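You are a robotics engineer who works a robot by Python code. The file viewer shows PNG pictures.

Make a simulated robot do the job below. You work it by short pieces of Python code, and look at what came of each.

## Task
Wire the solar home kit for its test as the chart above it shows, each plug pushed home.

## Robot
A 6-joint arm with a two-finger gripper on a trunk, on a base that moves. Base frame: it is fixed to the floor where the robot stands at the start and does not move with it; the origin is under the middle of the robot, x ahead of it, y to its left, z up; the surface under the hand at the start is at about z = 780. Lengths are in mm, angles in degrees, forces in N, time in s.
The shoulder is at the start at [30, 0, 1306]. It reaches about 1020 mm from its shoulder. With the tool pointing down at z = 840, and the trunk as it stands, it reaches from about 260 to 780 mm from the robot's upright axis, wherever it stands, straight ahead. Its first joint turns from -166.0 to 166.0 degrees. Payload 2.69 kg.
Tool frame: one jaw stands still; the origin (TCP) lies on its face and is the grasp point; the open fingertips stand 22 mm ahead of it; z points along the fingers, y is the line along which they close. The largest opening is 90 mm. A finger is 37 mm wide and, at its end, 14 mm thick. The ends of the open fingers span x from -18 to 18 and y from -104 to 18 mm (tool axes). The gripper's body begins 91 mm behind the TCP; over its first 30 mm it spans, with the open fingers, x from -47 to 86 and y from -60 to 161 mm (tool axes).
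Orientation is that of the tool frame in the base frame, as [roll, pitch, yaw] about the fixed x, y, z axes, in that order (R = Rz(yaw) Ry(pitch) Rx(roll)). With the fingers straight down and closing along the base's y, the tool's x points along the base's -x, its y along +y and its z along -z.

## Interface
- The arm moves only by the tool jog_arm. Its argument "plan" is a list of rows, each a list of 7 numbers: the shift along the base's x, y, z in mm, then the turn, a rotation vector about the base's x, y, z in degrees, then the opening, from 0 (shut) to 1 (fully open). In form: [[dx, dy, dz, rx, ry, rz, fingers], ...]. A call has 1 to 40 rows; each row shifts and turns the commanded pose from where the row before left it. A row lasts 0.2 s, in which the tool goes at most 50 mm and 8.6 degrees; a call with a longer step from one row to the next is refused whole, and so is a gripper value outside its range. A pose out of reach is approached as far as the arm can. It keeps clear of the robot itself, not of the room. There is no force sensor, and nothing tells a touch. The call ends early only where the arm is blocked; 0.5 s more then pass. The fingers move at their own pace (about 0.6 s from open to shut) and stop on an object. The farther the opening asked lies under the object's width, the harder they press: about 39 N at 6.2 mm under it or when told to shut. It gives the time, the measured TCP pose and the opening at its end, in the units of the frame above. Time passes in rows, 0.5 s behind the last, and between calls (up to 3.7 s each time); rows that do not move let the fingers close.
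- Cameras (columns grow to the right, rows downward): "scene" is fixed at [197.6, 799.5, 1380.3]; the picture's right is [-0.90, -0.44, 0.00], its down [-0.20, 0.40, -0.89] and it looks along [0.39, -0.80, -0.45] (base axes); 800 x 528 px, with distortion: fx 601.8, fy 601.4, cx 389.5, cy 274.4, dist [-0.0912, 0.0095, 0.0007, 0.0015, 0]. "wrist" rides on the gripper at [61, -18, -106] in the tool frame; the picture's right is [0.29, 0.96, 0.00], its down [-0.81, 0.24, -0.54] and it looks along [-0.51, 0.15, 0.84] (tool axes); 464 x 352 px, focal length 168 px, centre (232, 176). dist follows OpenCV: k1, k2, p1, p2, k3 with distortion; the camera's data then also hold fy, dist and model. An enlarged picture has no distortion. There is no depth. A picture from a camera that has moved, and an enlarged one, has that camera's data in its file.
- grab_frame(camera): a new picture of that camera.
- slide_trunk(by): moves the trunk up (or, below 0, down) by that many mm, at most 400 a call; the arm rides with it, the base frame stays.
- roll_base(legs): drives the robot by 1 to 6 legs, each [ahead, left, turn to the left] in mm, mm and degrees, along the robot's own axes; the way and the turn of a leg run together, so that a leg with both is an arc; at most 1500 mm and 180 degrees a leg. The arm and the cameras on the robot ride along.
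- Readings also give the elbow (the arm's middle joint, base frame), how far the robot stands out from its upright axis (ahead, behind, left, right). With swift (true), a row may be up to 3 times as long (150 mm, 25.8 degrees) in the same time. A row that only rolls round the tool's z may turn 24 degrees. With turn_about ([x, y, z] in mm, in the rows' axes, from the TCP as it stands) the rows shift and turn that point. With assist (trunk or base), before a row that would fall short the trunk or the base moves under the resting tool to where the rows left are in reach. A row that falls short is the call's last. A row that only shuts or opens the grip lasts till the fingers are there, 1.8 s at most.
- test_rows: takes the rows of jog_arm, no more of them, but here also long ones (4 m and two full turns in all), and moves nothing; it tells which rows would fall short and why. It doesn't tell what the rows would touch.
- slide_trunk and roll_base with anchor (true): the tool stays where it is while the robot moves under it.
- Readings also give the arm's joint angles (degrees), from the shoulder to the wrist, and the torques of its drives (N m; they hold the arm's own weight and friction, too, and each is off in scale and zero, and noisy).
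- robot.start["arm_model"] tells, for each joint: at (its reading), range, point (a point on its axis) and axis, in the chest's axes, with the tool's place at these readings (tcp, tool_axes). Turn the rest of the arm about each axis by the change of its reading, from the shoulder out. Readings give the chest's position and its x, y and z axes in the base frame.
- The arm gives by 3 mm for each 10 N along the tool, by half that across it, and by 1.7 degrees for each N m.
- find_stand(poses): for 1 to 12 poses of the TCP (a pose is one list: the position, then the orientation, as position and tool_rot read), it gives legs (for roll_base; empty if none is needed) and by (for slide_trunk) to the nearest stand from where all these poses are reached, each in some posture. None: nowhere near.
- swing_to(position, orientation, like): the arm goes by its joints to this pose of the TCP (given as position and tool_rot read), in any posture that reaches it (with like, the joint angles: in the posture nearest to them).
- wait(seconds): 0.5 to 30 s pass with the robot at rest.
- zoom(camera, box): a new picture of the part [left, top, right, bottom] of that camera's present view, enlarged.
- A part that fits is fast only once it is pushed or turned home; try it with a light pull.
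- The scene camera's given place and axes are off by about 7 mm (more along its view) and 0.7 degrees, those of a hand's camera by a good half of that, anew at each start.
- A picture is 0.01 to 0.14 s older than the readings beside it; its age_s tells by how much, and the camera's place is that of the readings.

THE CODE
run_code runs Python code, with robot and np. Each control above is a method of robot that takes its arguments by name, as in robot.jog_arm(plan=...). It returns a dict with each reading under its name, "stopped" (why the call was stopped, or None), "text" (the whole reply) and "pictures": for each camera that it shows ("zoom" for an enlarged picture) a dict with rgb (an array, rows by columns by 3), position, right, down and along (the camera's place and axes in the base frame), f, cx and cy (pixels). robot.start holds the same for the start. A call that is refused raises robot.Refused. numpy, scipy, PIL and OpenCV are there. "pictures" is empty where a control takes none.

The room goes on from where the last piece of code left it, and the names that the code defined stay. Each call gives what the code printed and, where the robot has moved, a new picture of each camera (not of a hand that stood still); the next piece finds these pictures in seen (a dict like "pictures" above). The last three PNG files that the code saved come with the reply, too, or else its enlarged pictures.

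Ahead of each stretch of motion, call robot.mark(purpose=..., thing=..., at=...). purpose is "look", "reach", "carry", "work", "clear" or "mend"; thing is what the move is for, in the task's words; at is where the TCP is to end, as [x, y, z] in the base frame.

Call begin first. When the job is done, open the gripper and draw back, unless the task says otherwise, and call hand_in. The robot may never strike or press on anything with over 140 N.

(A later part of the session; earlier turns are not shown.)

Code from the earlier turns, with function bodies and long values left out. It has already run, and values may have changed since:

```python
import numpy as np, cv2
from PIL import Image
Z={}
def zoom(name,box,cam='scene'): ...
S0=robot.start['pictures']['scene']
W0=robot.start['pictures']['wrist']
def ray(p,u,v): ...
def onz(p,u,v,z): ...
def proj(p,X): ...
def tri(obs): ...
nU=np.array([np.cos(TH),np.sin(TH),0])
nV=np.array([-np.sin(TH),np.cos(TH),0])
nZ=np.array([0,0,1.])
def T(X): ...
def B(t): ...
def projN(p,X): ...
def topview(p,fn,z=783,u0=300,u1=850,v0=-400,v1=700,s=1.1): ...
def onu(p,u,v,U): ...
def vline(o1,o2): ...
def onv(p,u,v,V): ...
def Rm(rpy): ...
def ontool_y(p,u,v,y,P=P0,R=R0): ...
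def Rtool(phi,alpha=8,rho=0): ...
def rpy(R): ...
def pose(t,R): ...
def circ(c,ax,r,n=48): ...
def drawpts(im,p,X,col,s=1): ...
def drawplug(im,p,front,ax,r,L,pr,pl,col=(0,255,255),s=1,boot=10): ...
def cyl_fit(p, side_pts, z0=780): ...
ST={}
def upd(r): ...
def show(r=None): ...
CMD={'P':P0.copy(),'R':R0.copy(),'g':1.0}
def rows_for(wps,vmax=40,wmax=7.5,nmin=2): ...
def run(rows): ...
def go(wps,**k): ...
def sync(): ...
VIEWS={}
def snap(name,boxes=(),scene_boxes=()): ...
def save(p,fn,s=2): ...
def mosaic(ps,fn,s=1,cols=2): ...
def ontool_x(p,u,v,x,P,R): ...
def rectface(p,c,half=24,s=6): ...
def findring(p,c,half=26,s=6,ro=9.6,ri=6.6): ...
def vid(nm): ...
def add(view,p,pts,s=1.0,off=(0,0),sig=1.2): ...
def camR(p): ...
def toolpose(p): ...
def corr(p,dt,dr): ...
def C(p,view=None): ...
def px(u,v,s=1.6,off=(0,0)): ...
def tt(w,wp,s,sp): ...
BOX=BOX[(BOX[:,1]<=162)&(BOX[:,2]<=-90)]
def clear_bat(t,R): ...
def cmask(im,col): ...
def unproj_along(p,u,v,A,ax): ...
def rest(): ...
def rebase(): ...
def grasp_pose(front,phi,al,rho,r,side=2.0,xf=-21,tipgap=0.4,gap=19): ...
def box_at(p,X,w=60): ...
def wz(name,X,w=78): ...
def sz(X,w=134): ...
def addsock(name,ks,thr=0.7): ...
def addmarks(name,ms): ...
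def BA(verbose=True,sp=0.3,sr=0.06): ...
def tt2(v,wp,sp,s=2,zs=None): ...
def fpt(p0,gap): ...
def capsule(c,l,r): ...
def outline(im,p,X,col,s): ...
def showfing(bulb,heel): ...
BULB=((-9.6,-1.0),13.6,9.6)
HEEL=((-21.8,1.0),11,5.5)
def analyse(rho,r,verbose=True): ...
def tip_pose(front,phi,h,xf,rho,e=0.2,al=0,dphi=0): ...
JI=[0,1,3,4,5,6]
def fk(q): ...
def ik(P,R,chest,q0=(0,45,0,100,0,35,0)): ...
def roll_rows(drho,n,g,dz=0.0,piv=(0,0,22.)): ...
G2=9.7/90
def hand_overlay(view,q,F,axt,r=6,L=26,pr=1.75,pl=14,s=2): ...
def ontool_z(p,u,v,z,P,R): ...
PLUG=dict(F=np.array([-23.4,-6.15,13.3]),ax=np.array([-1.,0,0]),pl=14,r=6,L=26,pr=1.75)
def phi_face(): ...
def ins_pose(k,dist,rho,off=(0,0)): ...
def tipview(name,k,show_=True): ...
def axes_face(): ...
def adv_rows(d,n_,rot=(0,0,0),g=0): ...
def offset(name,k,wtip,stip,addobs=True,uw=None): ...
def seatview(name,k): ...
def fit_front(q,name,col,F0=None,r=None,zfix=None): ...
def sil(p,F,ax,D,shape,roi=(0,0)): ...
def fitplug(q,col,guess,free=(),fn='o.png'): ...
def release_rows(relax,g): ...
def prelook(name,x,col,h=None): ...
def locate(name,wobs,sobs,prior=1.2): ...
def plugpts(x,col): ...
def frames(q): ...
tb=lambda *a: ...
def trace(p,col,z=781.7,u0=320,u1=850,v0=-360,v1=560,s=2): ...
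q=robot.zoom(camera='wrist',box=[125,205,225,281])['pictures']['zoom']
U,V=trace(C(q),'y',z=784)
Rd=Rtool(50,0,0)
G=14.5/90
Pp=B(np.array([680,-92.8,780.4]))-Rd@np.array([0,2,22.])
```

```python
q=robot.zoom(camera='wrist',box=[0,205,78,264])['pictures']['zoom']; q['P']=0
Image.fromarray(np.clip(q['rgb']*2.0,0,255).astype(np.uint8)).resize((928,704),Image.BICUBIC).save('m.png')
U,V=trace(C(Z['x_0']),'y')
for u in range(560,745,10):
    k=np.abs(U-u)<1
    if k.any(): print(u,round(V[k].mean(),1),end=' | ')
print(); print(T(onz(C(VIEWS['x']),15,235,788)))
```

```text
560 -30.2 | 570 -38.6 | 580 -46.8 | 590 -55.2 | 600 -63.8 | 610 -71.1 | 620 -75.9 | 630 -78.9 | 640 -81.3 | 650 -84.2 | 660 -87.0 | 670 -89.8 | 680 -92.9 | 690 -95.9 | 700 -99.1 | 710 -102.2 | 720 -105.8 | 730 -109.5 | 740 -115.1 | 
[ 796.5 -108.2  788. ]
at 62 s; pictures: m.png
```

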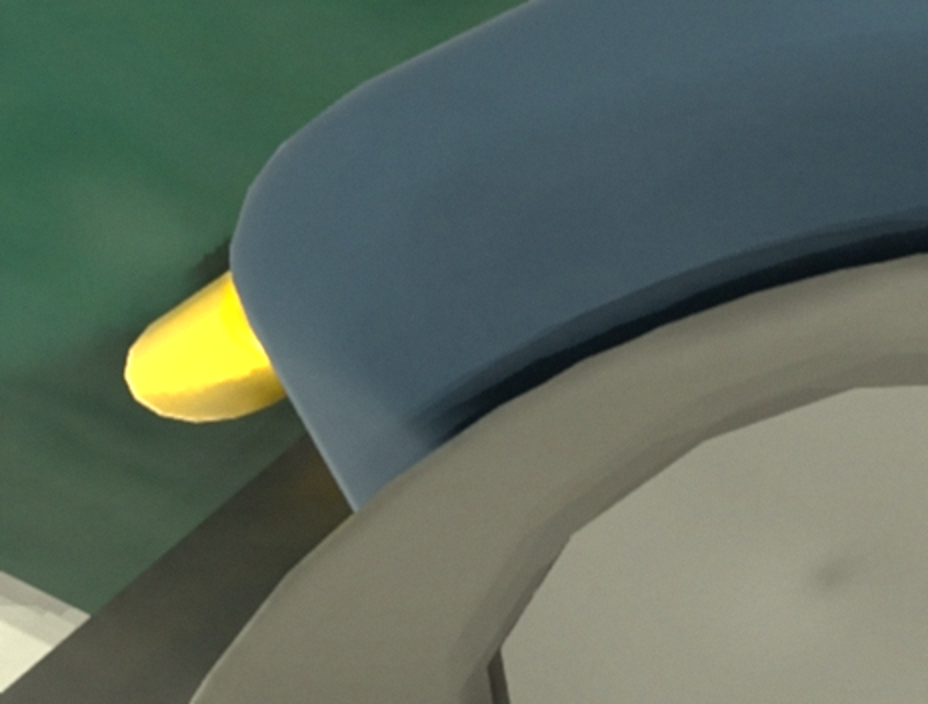

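```python
CMD['P']=(ST['P']+ST['Pr'])/2; CMD['R']=ST['Rr'].copy()
Rd=Rtool(20,0,0); G3=45/90
Pp=B(np.array([692,-83.5,780.6]))-Rd@np.array([0,0,22.])
print(clear_bat(T(Pp),Rd))
robot.mark(purpose='mend',thing='yellow lead, free the fallen plug from the bracket',at=[float(x) for x in Pp])
go([(CMD['P']+tb(10,0,22),Rtool(46,0,0),18/90),(Pp+tb(-6,-2,24),Rd,G3),(Pp+np.array([0,0,14]),Rd,G3)],vmax=28,wmax=7); rest()
snap('y'); q=wz('y',tb(770,-105,788),70); VIEWS['y_w']=q
Image.fromarray(np.clip(q['rgb']*1.8,0,255).astype(np.uint8)).resize((928,704),Image.BICUBIC).save('m.png')
```

```text
[ 54.4 113.4  90.1]
stop None | t 64.7 | T [693.09, -83.94, 816.8] rot [-179.7, 0.1, -174.6] gap 45.3 | q [29.7, 44.4, 0.0, 77.4, 0.0, 57.8, -35.2] | tq [-0.22, -28.65, 1.18, -10.13, 0.22, -0.3, -0.11] | chest [53.5, 69.3, 957.5]
   meas-cmd (table) [1.09, -0.44, 0.2] rot [-0.25, -0.2, -0.1]
   rest [692.33, -85.53, 815.24] rest-cmd [0.33, -2.03, -1.36] rot [-0.03, -0.29, -0.03]
at 65 s; pictures: scene, wrist, m.png
```

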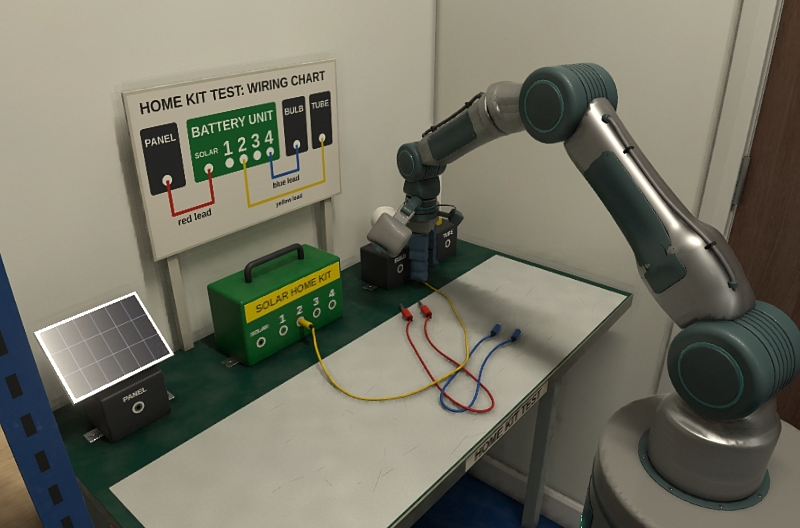

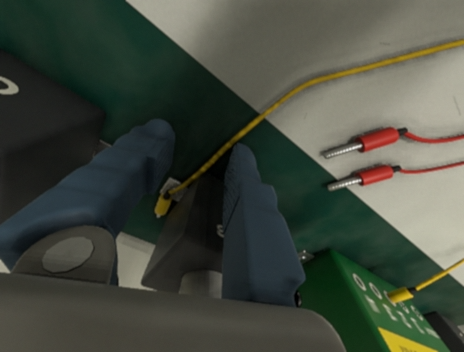

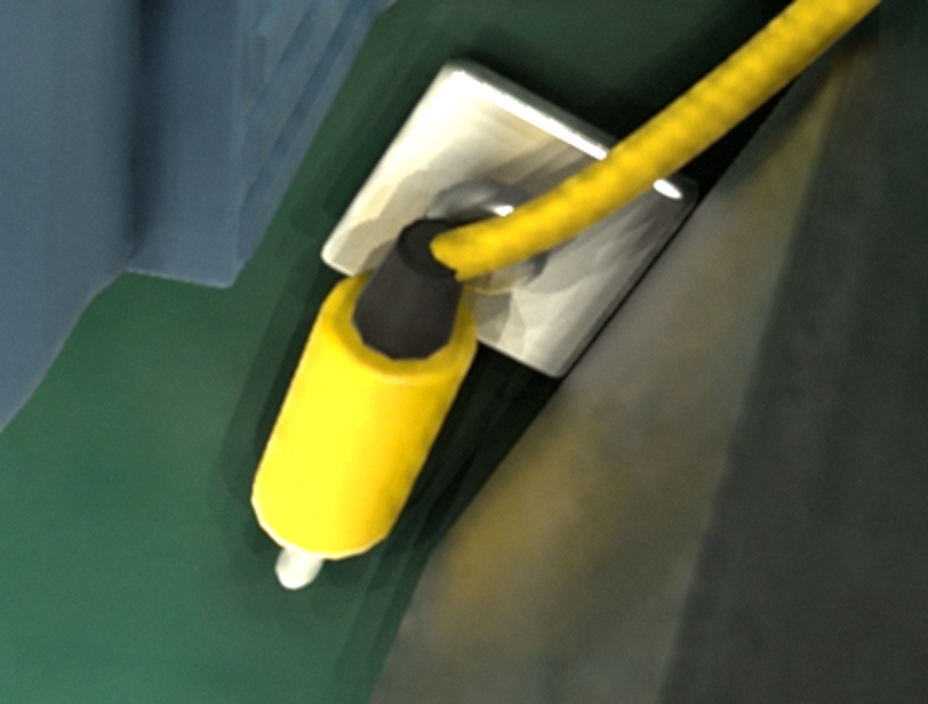

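```python
def handpts(gap):
    pts=[]
    for x in (-18.5,18.5):
        for y in (0,16):
            for z in np.arange(-90,23,14): pts.append((x,y,z))
    for c,l,r in (BULB,HEEL): pts+=list(capsule(fpt(c,gap),l,r)[::60])
    for p0 in ((-18,-35),(-28,-8),(-40,-30),(-52,-55),(-62,-75)):
        for x in (-15,15): pts.append((x,*fpt(p0,gap)))
    for x in (-24,24):
        for y in np.arange(-68,27,15):
            for z in (-91,-135): pts.append((x,y,z))
    for z,r in ((-138,36),(-170,36),(-185,41),(-215,50),(-240,52)): pts+=[(r*np.cos(t),r*np.sin(t),z) for t in np.linspace(0,6.28,24)]
    for x in (58,88):
        for y in (-36,0):
            for z in (-104,-145): pts.append((x,y,z))
    return np.vstack([np.array(pts,float),BOX[::25]])
def clearance(P,R,gap):
    X=P+handpts(gap)@R.T; t=np.stack([X@nU,X@nV,X[:,2]],1)
    def bx(lo,hi): return np.linalg.norm(np.maximum(np.maximum(np.array(lo)-t,t-np.array(hi)),0),axis=1).min()
    o=dict(bulbbox=bx((722.7,-95,700),(802,-17,862)),tubebox=bx((721.5,-265,700),(801,-187,862)),bat=bx((724,115,700),(825,346,908)),handle=bx((763,168,900),(779,292,946)),
      bulb=np.linalg.norm(t-[762,-56,920],axis=1).min()-31,tube=np.hypot(np.hypot(t[:,0]-761,t[:,1]+226),np.maximum(t[:,2]-1023,0)).min()-17,
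      panelbox=bx((726,494,700),(810,595,852)),wall=t[:,1].min()+339,rack=690-t[:,1].max())
    return {k:round(float(v)) for k,v in o.items() if v<45}
def tipat(u,v,R,e=0.9): return B(np.array([u,v,779.6+e]))-R@np.array([0,0,22.])
R1=Rtool(14,0,4); R2=Rtool(10,0,11)
wps=[(tipat(691,-83,R1),R1,20/90),(tipat(686,-125,R2),R2,14/90),(tipat(672,-178,R2),R2,14/90)]
for w in wps: print(clearance(w[0],w[1],w[2]*90))
CMD['P']=(ST['P']+ST['Pr'])/2; CMD['R']=ST['Rr'].copy()
go(wps,vmax=12,wmax=5); rest()
snap('z',scene_boxes=[[385,220,525,312]]); q=wz('z',tb(750,-130,788),120); VIEWS['z_w']=q
Image.fromarray(np.clip(q['rgb']*1.8,0,255).astype(np.uint8)).resize((928,704),Image.BICUBIC).save('m.png'); save(Z['z_0'],'s0.png',1)
```

```text
{'bulbbox': 10, 'tubebox': 42, 'bulb': 16}
{'bulbbox': 24, 'tubebox': 8, 'bulb': 24, 'tube': 17}
{'tubebox': 20, 'bulb': 23, 'tube': 14}
stop None | t 67.3 | T [671.2, -181.42, 802.5] rot [168.7, -0.4, 175.4] gap 14.0 | q [41.4, 51.6, 0.0, 66.1, 9.4, 69.4, -40.8] | tq [1.57, -30.44, 0.69, -9.26, -0.6, 0.03, -0.1] | chest [53.3, 69.2, 956.4]
   meas-cmd (table) [-1.52, 0.71, 0.4] rot [0.23, 0.45, -0.1]
   rest [671.81, -181.37, 802.36] rest-cmd [-0.92, 0.76, 0.27] rot [0.16, 0.37, -0.07]
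at 67 s; pictures: scene, wrist, m.png, s0.png
```

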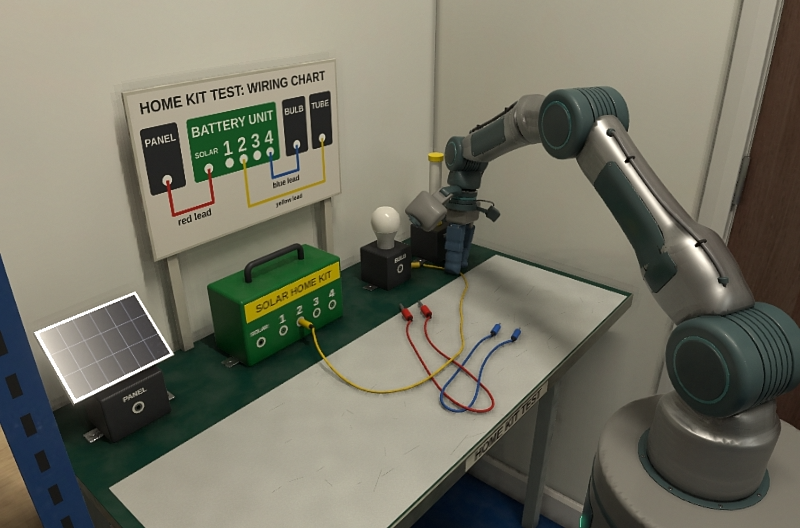

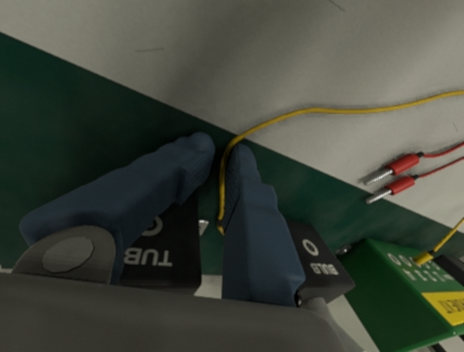

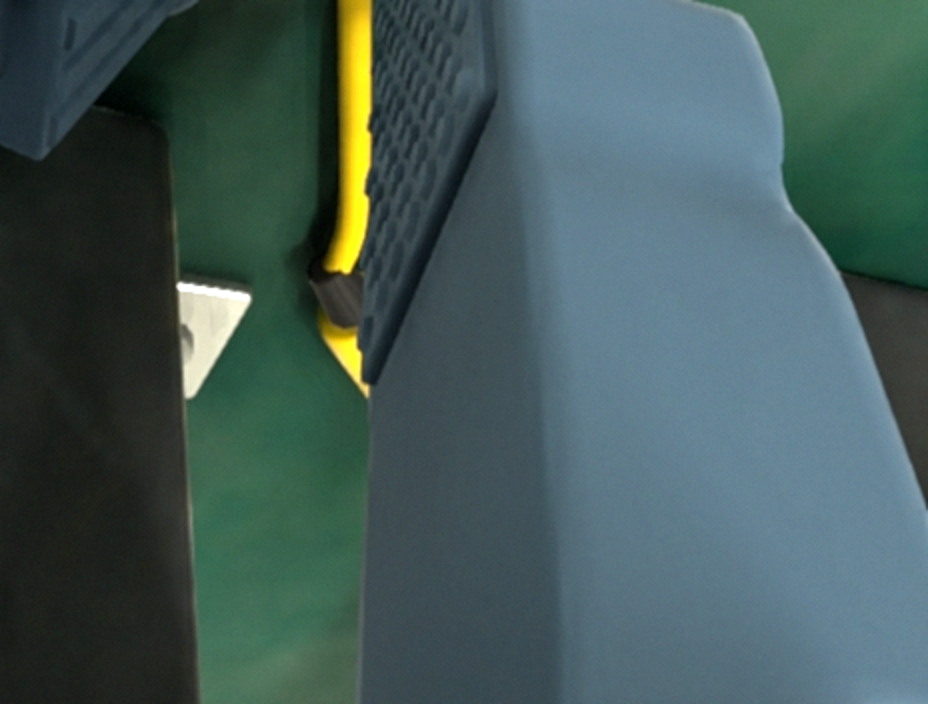

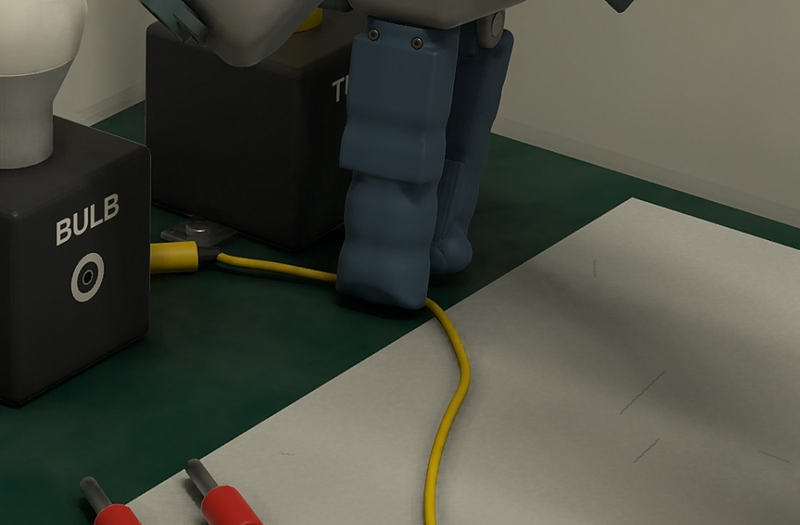

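```python
R1=Rtool(-5,0,10); R2=Rtool(-22,0,8)
wps=[(tipat(625,-205,R1),R1,14/90),(tipat(560,-228,R2),R2,14/90)]
for w in wps: print(clearance(w[0],w[1],w[2]*90))
robot.mark(purpose='mend',thing='yellow lead, draw the fallen plug into the open',at=[float(x) for x in wps[-1][0]])
go(wps,vmax=13,wmax=5); rest()
snap('aa',scene_boxes=[[385,220,555,332]]); save(Z['aa_0'],'s0.png',1)
```

```text
{'wall': 37}
{'wall': 19}
stop None | t 70.1 | T [557.76, -228.84, 802.0] rot [171.9, -0.6, 143.7] gap 14.0 | q [50.2, 38.6, 0.0, 91.1, 9.8, 53.0, -20.1] | tq [1.06, -25.89, 1.05, -8.22, -0.07, 0.38, -0.03] | chest [53.0, 68.4, 957.0]
   meas-cmd (table) [-1.09, 2.0, -0.29] rot [0.32, 0.52, 0.2]
   rest [558.82, -230.26, 801.93] rest-cmd [-0.03, 0.58, -0.35] rot [0.37, 0.36, 0.15]
at 70 s; pictures: scene, wrist, s0.png
```

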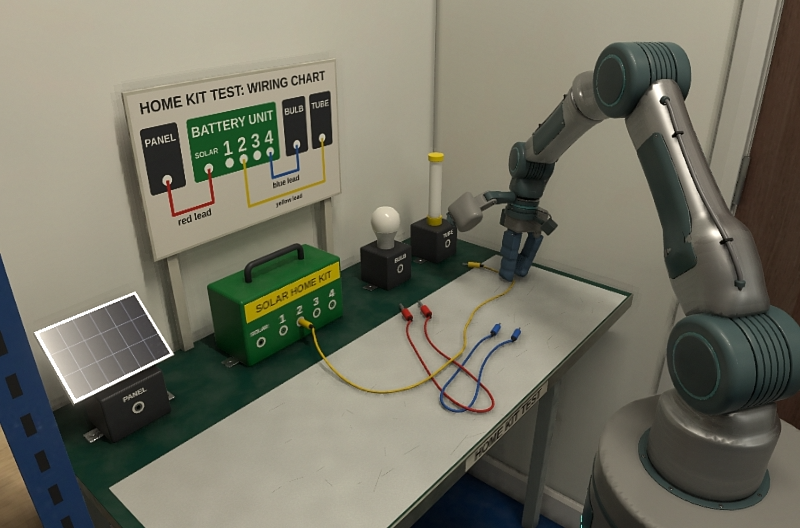

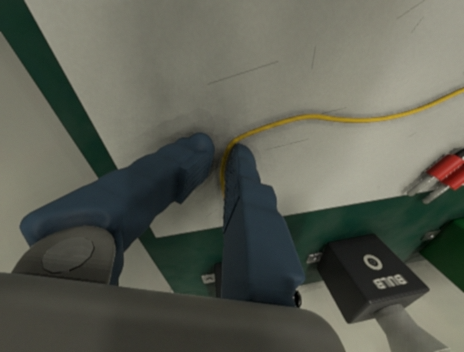

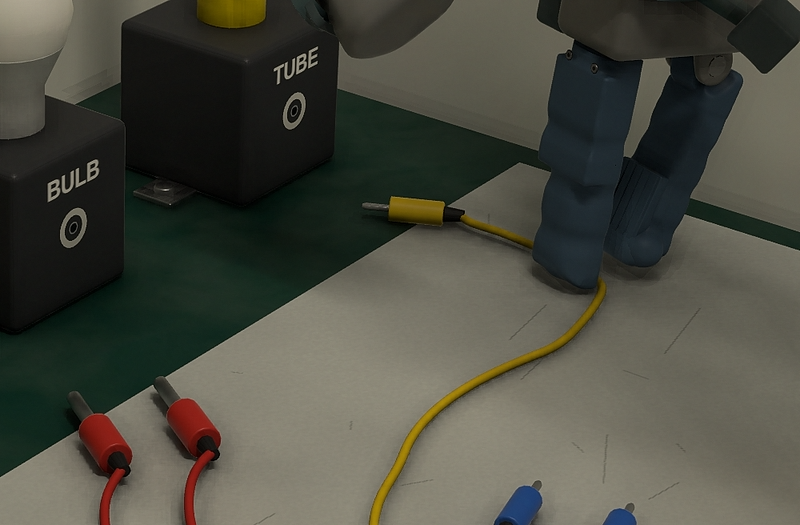

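```python
g0=T(onz(C(Z['aa_0']),390,209,785.6)); g1=T(onz(C(Z['aa_0']),462,215,785.6)); ph=np.degrees(np.arctan2(*(g0-g1)[[1,0]])); print(g0,g1,ph)
q=sz(B((g0+g1)/2),50); xYB,im=fitplug(q,'y',(g0[0],g0[1],ph)); Image.fromarray(im).save('o.png')
for rho,g in ((17,14),(21,9),(23,9)):
    Pg,Rg=tip_pose(xYB[:2],xYB[2],9 if rho>17 else 12,-23.5,rho); print(rho,T(Pg),clearance(Pg,Rg,g),ik(Pg,Rg,np.array(ST['r']['chest position'])))
    Wc=Pg+Rg@np.array([0,0,-238.]); q_=np.zeros(7); q_[JI]=ik(Pg,Rg,np.array(ST['r']['chest position']))[0]; a6=frames(q_)[5][1]
    X=np.vstack([circ(Wc+s*a6,a6,35) for s in(-38,38)]+[circ(Pg+Rg@np.array([0,0,-180.]),Rg[:,2],40)]); print('   wrist vmin',(X@nV).min())
zw=zoom('wallR',[590,270,650,310])
Image.fromarray(np.clip(zw['rgb']*1.5,0,255).astype(np.uint8)).save('s0.png')
q=robot.zoom(camera='wrist',box=[60,100,220,300])['pictures']['zoom']; q['P']=0; VIEWS['aa_1']=q
Image.fromarray(np.clip(q['rgb']*1.5,0,255).astype(np.uint8)).resize((928,704),Image.BICUBIC).save('m.png')
```

```text
[ 660.7 -223.3  785.6] [ 630.2 -239.9  785.6] 28.5829112234163
plug [661.12, -223.74, 26.64]
17 [ 637.6 -229.3  800.8] {'tubebox': 37, 'tube': 45, 'wall': -3} (array([ 46.,  57.,  58.,   9.,  80., -61.]), 0.0)
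   wrist vmin -342.7840710270441
21 [ 639.6 -233.3  800.3] {'tubebox': 36, 'wall': -20} (array([ 47.,  61.,  51.,  10.,  87., -62.]), 0.0)
   wrist vmin -360.9271357098571
23 [ 639.9 -233.9  800. ] {'tubebox': 36, 'wall': -27} (array([ 48.,  62.,  48.,  11.,  90., -62.]), 0.0)
   wrist vmin -368.55343454064587
at 70 s; pictures: o.png, s0.png, m.png
```

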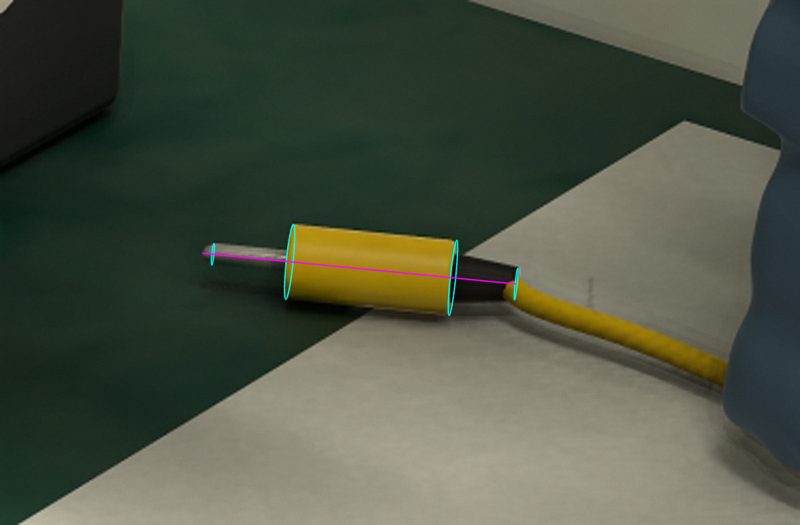

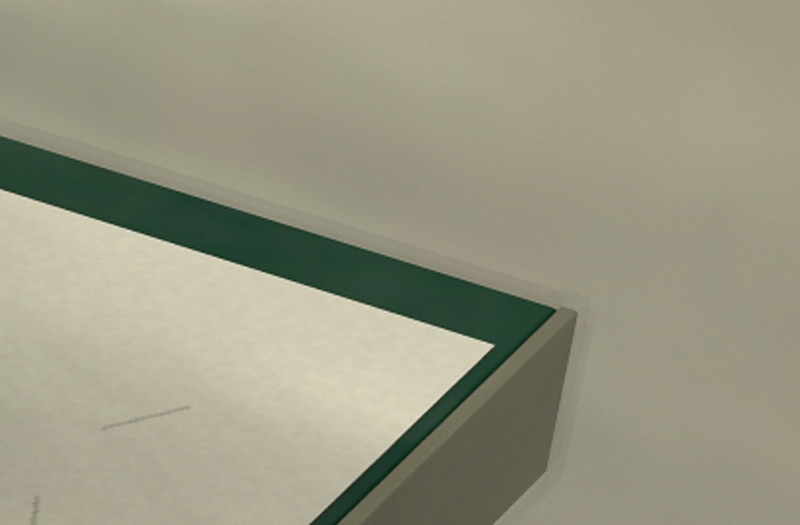

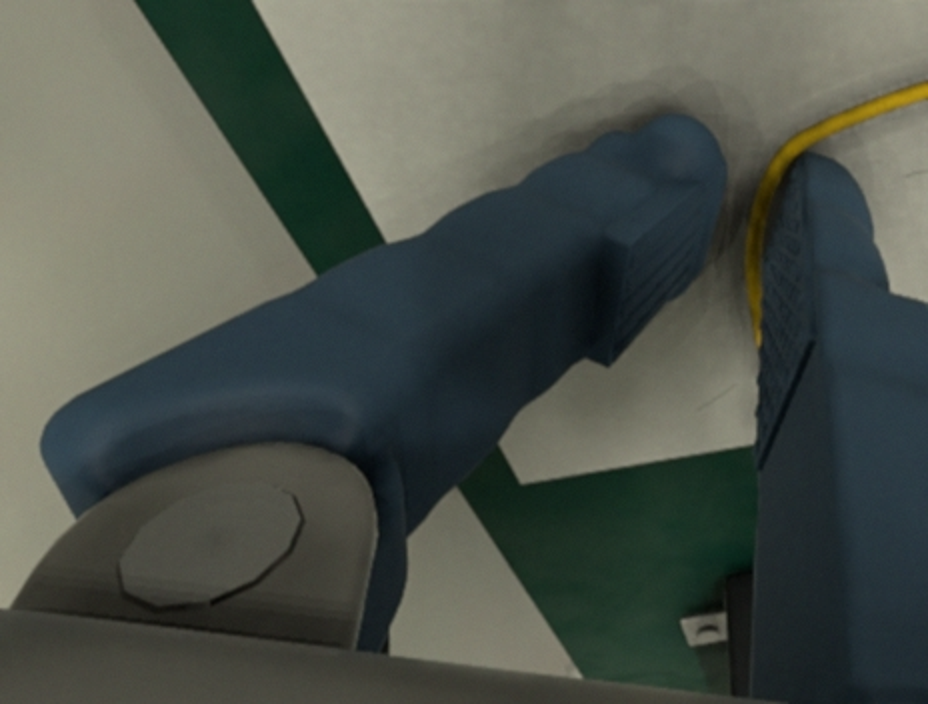

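```python
def show_w(p,box,fn,g=1.6):
    im=p['rgb'][box[1]:box[3],box[0]:box[2]]; Image.fromarray(np.clip((im-im.mean())*2.5+120,0,255).astype(np.uint8)).resize(((box[2]-box[0])*4,(box[3]-box[1])*4),Image.BICUBIC).save(fn)
ims=[]
for p in (W0,VIEWS['t'],VIEWS['aa'],VIEWS['z']):
    im=p['rgb'].astype(float); ims.append(np.clip((im-60)*2.4,0,255).astype(np.uint8))
mosaic(ims,'m.png',1.7)
im=S0['rgb'].astype(float); Image.fromarray(np.clip((im-60)*2.0,0,255).astype(np.uint8)[:,380:]).resize((840,1056),Image.BICUBIC).save('s0.png')
for U_ in (850,870,890,910): print(U_,onu(C(S0),436,60,U_))
```

```text
850 [ 850.  -338.3 1205.2]
870 [ 870.  -365.5 1201. ]
890 [ 890.  -392.8 1196.9]
910 [ 910.  -420.1 1192.7]
at 70 s; pictures: m.png, s0.png
```

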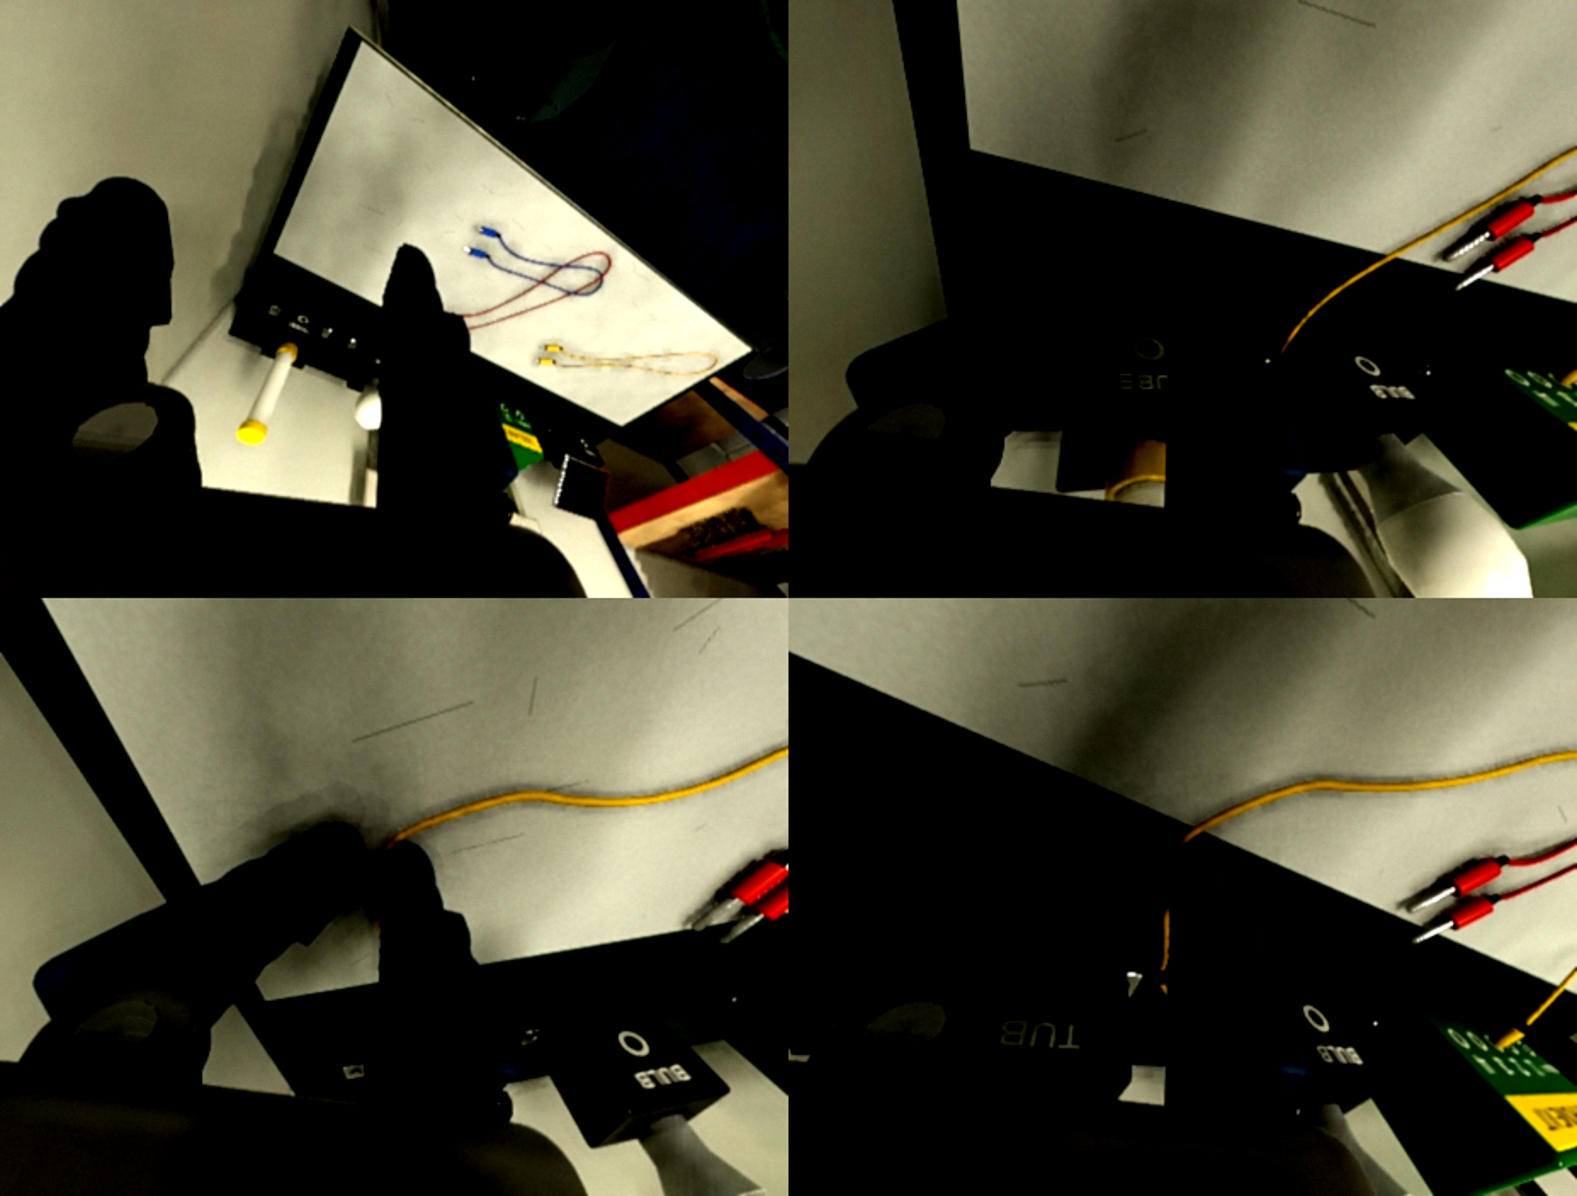

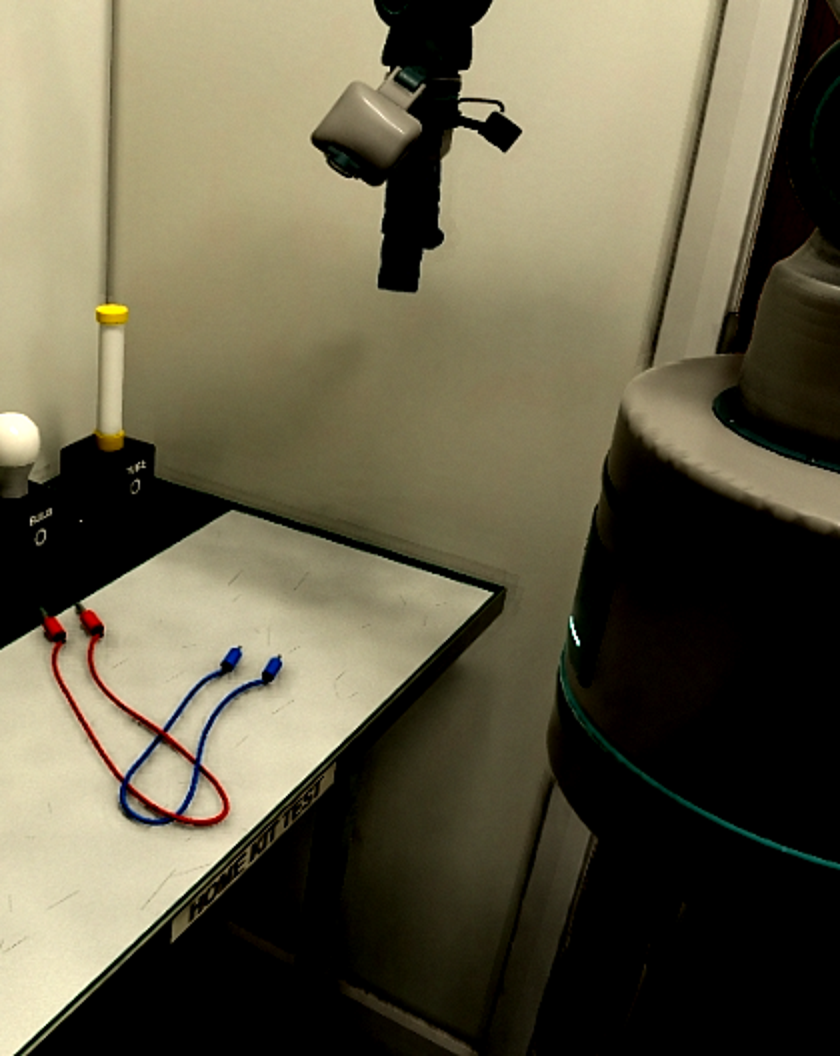

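```python
for w in ((228,308),(170,378)):
    for s in ((436,40),(434.5,140)): print(vline((C(S0),*s),(C(W0),w[0]/1.7,w[1]/1.7))[0])
for z in (0,80,100): print(z,T(onz(C(S0),380+345/2,985/2,z)),T(onz(C(S0),380+465/2,1045/2,z)),T(onz(C(S0),380+235/2,925/2,z)))
```

```text
[ 879.4 -376.5 1244.8]
[ 876.2 -375.7 1006.7]
[ 878.2 -374.9 1244.9]
[ 875.1 -374.1 1007.3]
0 [ 466.3 -460.6    0. ] [ 279.7 -465.6    0. ] [ 660.1 -463.8    0. ]
80 [ 439.3 -386.4   80. ] [ 263.5 -391.2   80. ] [ 621.8 -389.4   80. ]
100 [ 432.5 -367.8  100. ] [ 259.4 -372.5  100. ] [ 612.3 -370.8  100. ]
at 70 s; pictures: none, as the robot has not moved
```

```python
def wristv(P,R):
    Wc=P+R@np.array([0,0,-238.]); q_=np.zeros(7); q_[JI]=ik(P,R,np.array(ST['r']['chest position']))[0]; a6=frames(q_)[5][1]
    X=np.vstack([circ(Wc+s*a6,a6,35) for s in(-38,38)]+[circ(P+R@np.array([0,0,-180.]),R[:,2],40)]); return round((X@nV).min()),round((X@nV).max())
G=14.5/90
Pg,Rg=tip_pose(xYB[:2],xYB[2],12.6,-24,17,e=0.2,dphi=4)
print(wristv(*tip_pose(xYB[:2],xYB[2],12.6,-24,22,dphi=4)))
robot.mark(purpose='mend',thing='yellow lead, pick the fallen plug up again',at=[float(x) for x in Pg])
CMD['P']=(ST['P']+ST['Pr'])/2; CMD['R']=ST['Rr'].copy()
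lf=CMD['R'][:,1]
go([(CMD['P']+np.array([0,0,14])+3*lf,CMD['R'],G),(tb(605,-226,832),Rtool(8,0,12),G),(Pg+np.array([0,0,13]),Rg,G)],vmax=20,wmax=7.5); rest()
snap('ab'); prelook('ab',xYB,'y')
```

```text
(-359, -251)
stop None | t 72.5 | T [638.53, -229.23, 814.4] rot [163.1, -0.1, -163.7] gap 14.0 | q [46.1, 55.2, 0.0, 58.0, 7.7, 81.7, -64.6] | tq [0.95, -32.88, 0.67, -9.67, -0.02, 0.57, -0.09] | chest [53.5, 68.0, 957.0]
   meas-cmd (table) [0.86, 0.22, 0.57] rot [-0.14, 0.03, 0.16]
   rest [636.38, -228.71, 814.12] rest-cmd [-1.28, 0.74, 0.29] rot [-0.03, -0.06, 0.2]
at 72 s; pictures: scene, wrist, m.png
```

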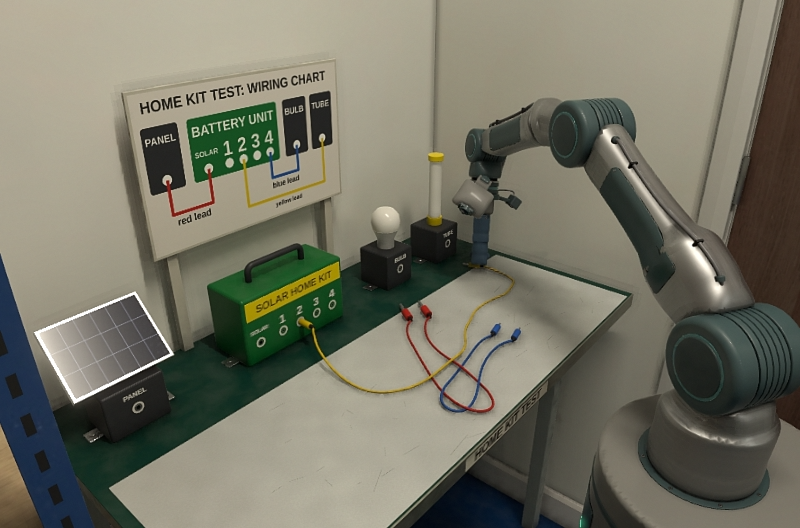

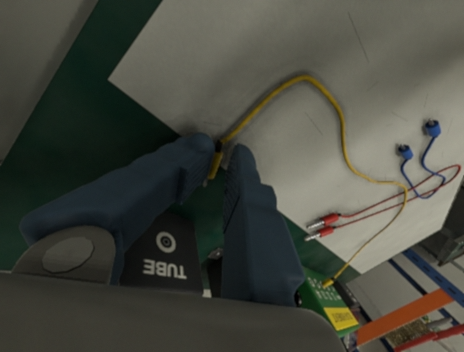

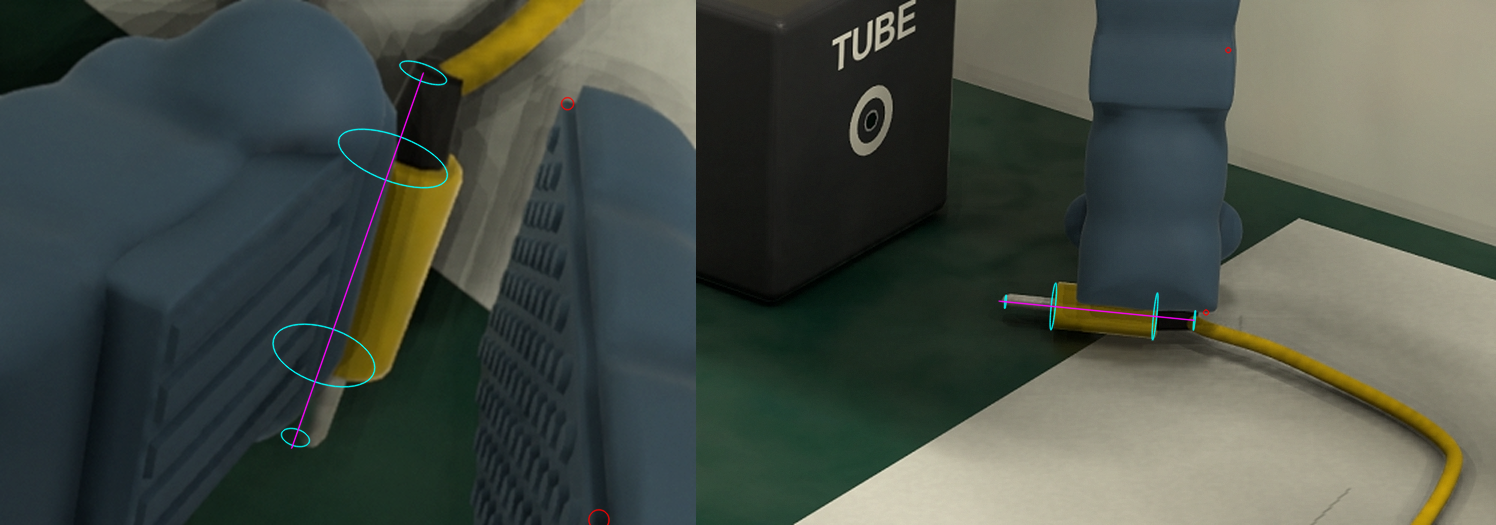

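```python
tp,bt=plugpts(xYB,'y')
P,R=locate('ab',[(tp,(314,434)),(bt,(440,72))],[])
P[2]=(ST['P'][2]+ST['Pr'][2])/2
CMD['P'],CMD['R']=P.copy(),R.copy(); print('to go',T(Pg-P))
go([(Pg+np.array([0,0,7]),Rg,G),(Pg+np.array([0,0,-0.5]),Rg,G)],vmax=6,nmin=3); P,R=rest()
snap('ac'); prelook('ac',xYB,'y')
```

```text
shift [1.26, -1.59, 0.3] res [-1.1  0.2  0.6 -0.1]
to go [  0.    0.9 -13.4]
stop None | t 73.7 | T [637.49, -229.19, 801.1] rot [163.2, -0.1, -163.9] gap 14.0 | q [46.0, 55.9, 0.0, 58.7, 7.7, 80.3, -64.7] | tq [0.61, -30.04, 0.65, -8.69, 0.26, 0.47, -0.11] | chest [53.4, 68.0, 957.0]
   meas-cmd (table) [-0.18, 0.26, 0.77] rot [-0.22, -0.02, -0.04]
   rest [637.2, -229.28, 801.57] rest-cmd [-0.47, 0.16, 1.24] rot [-0.14, -0.03, 0.08]
at 74 s; pictures: scene, wrist, m.png
```

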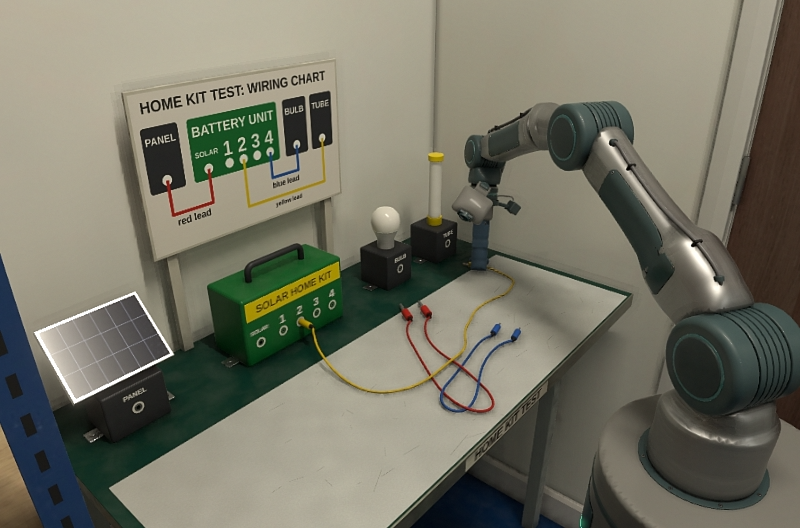

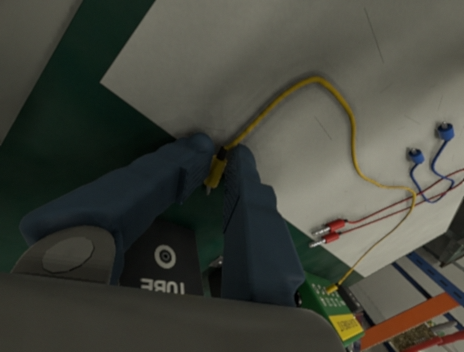

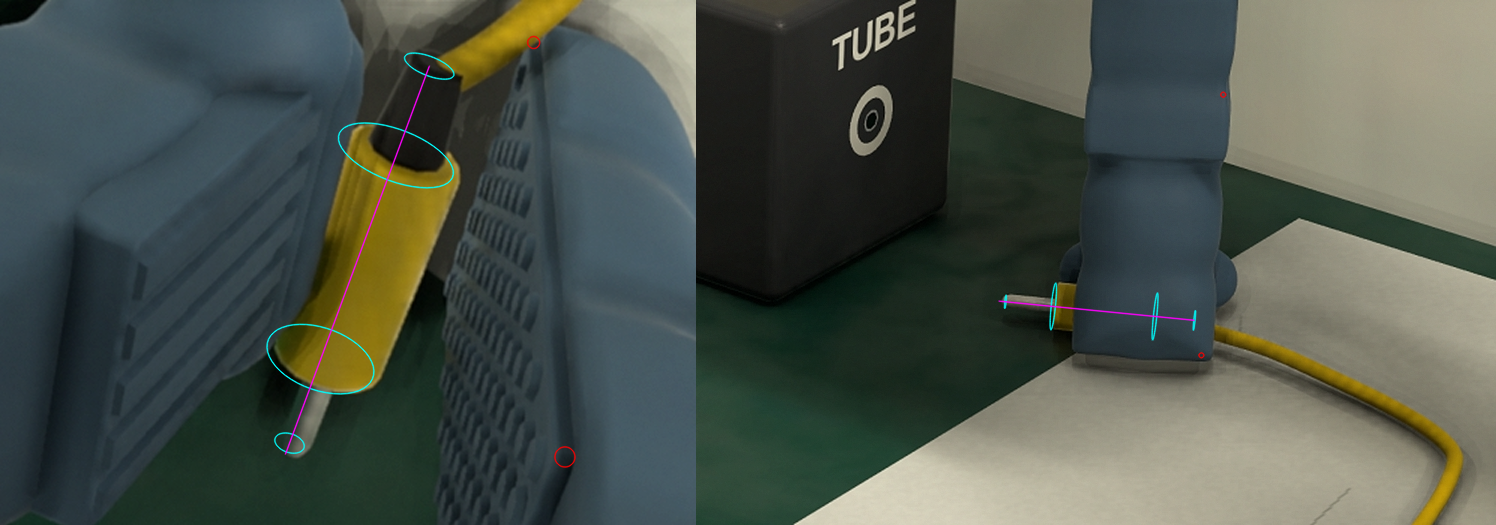

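```python
GL=6.3/90
run([[0,0,-0.5,0,0,0,G2]]+roll_rows(5.5,2,G2,-1.4)+[[0,0,-0.8,0,0,0,G2],[0,0,0,0,0,0,G2],[0,0,0,0,0,0,GL]]); P,R=rest()
print('tip',T(P+R@np.array([0,0,22.])))
snap('ad',boxes=[[175,130,265,198]],scene_boxes=[[440,225,520,278]])
print(fit_front(VIEWS['ad_0'],'ad','y',F0=(-23.5,-6.2,12.9)))
save(VIEWS['ad_0'],'m.png',2); save(Z['ad_0'],'s0.png',1)
```

```text
stop None | t 75.9 | T [639.25, -230.8, 800.5] rot [157.6, 0.0, -164.0] gap 7.6 | q [46.9, 60.9, 0.0, 50.0, 10.0, 89.0, -65.0] | tq [0.58, -27.1, 0.4, -6.79, -0.07, 0.2, -0.09] | chest [53.0, 68.4, 957.1]
   meas-cmd (table) [0.57, 0.36, 3.58] rot [-0.09, -0.05, -0.14]
   rest [638.82, -230.97, 798.97] rest-cmd [0.14, 0.19, 2.05] rot [-0.02, -0.15, -0.18]
tip [ 634.6 -223.7  778.6]
(array([-22.9,  -6.2,  12.9]), 0.19)
at 76 s; pictures: scene, wrist, m.png, s0.png
```

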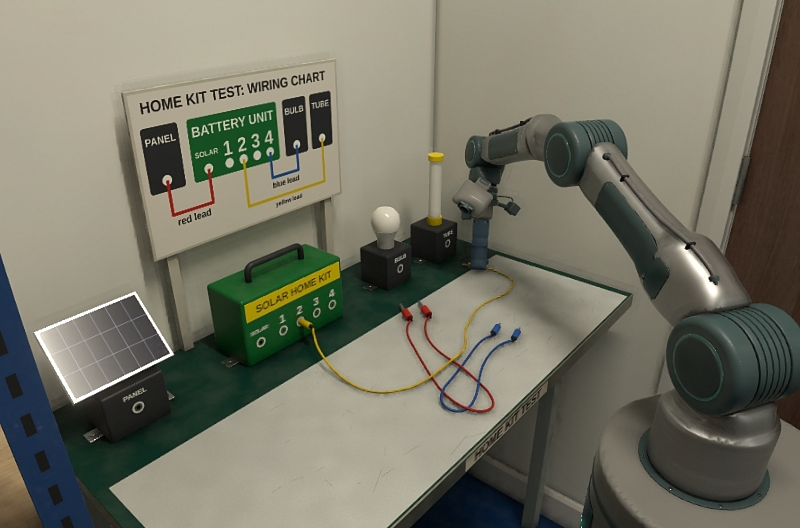

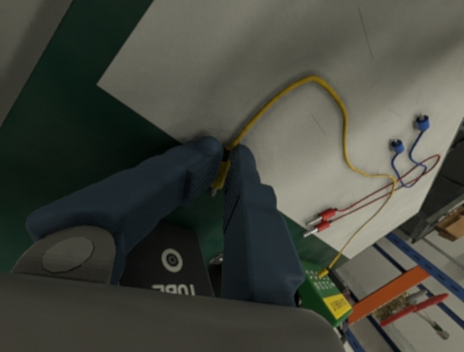

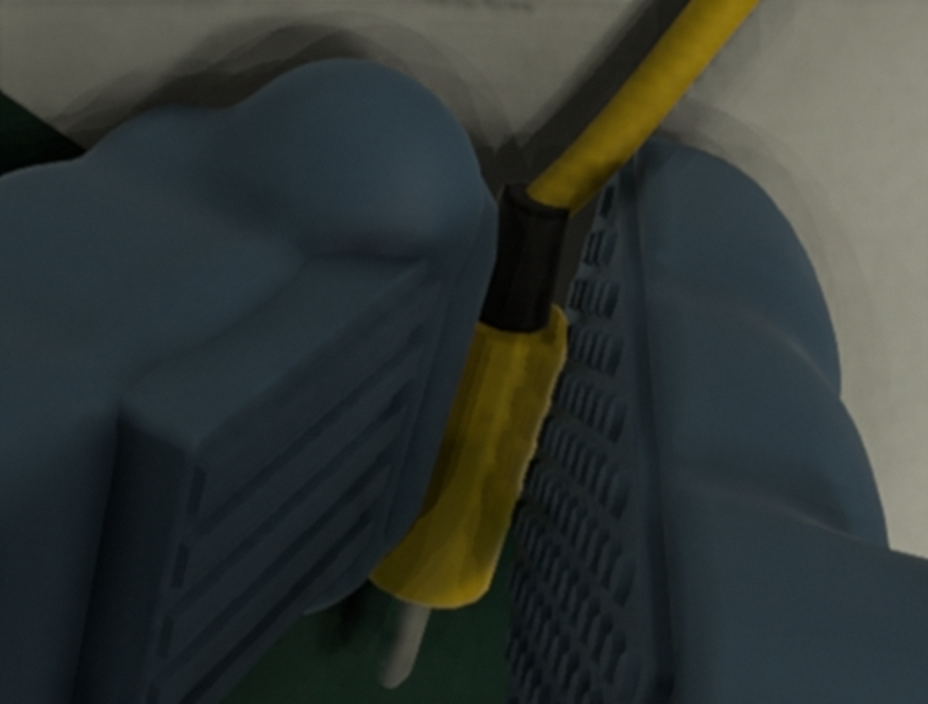

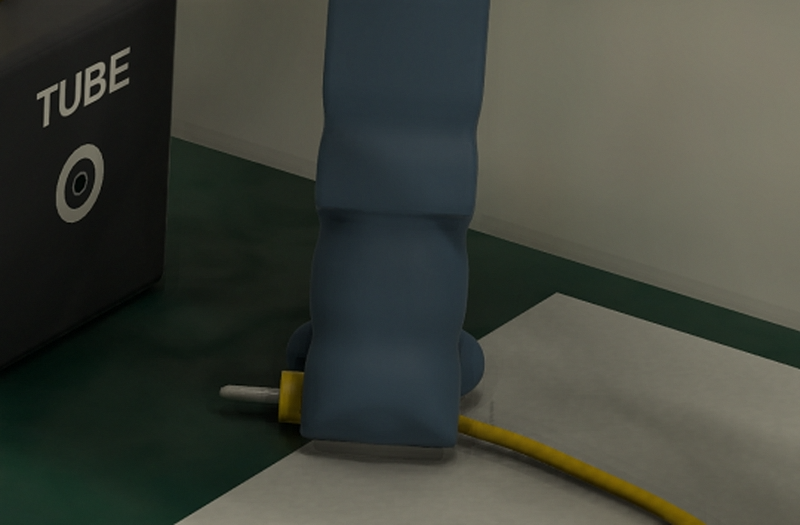

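```python
PLUG.update(F=np.array([-22.9,-6.2,12.7]))
Pi,Ri=ins_pose('T',8,13); print(clearance(*ins_pose('T',-14,13),8),wristv(*ins_pose('T',-14,13)))
robot.mark(purpose='carry',thing='yellow plug to TUBE',at=[float(x) for x in Pi])
go([(CMD['P']+np.array([0,0,16]),Rtool(30,0,21),GL),(Pi-16*nU+np.array([0,0,-2]),Rtool(5,0,14),GL),(Pi,Ri,GL)],vmax=12,wmax=5); rest()
snap('ae'); qw,qs=tipview('ae','T'); print(fit_front(qw,'ae','y'))
```

```text
{'tubebox': 0, 'bulb': 42, 'tube': 16, 'wall': 12} (-327, -224)
stop None | t 78.3 | T [676.35, -220.48, 833.9] rot [167.3, -0.3, 164.9] gap 7.6 | q [44.9, 53.3, 0.0, 58.1, 11.3, 75.3, -33.5] | tq [1.05, -33.22, 0.75, -9.34, 0.35, 0.24, -0.13] | chest [52.9, 68.6, 957.0]
   meas-cmd (table) [-0.28, 2.1, 0.29] rot [-0.3, 0.3, -0.2]
   rest [677.6, -222.31, 832.17] rest-cmd [0.97, 0.27, -1.43] rot [-0.22, 0.13, -0.18]
pred wrist tip [371.2 219.8] scene tip [1120.9  283.4]
(array([-22.8,  -6.2,  12.7]), 0.08)
at 78 s; pictures: scene, wrist, m.png
```

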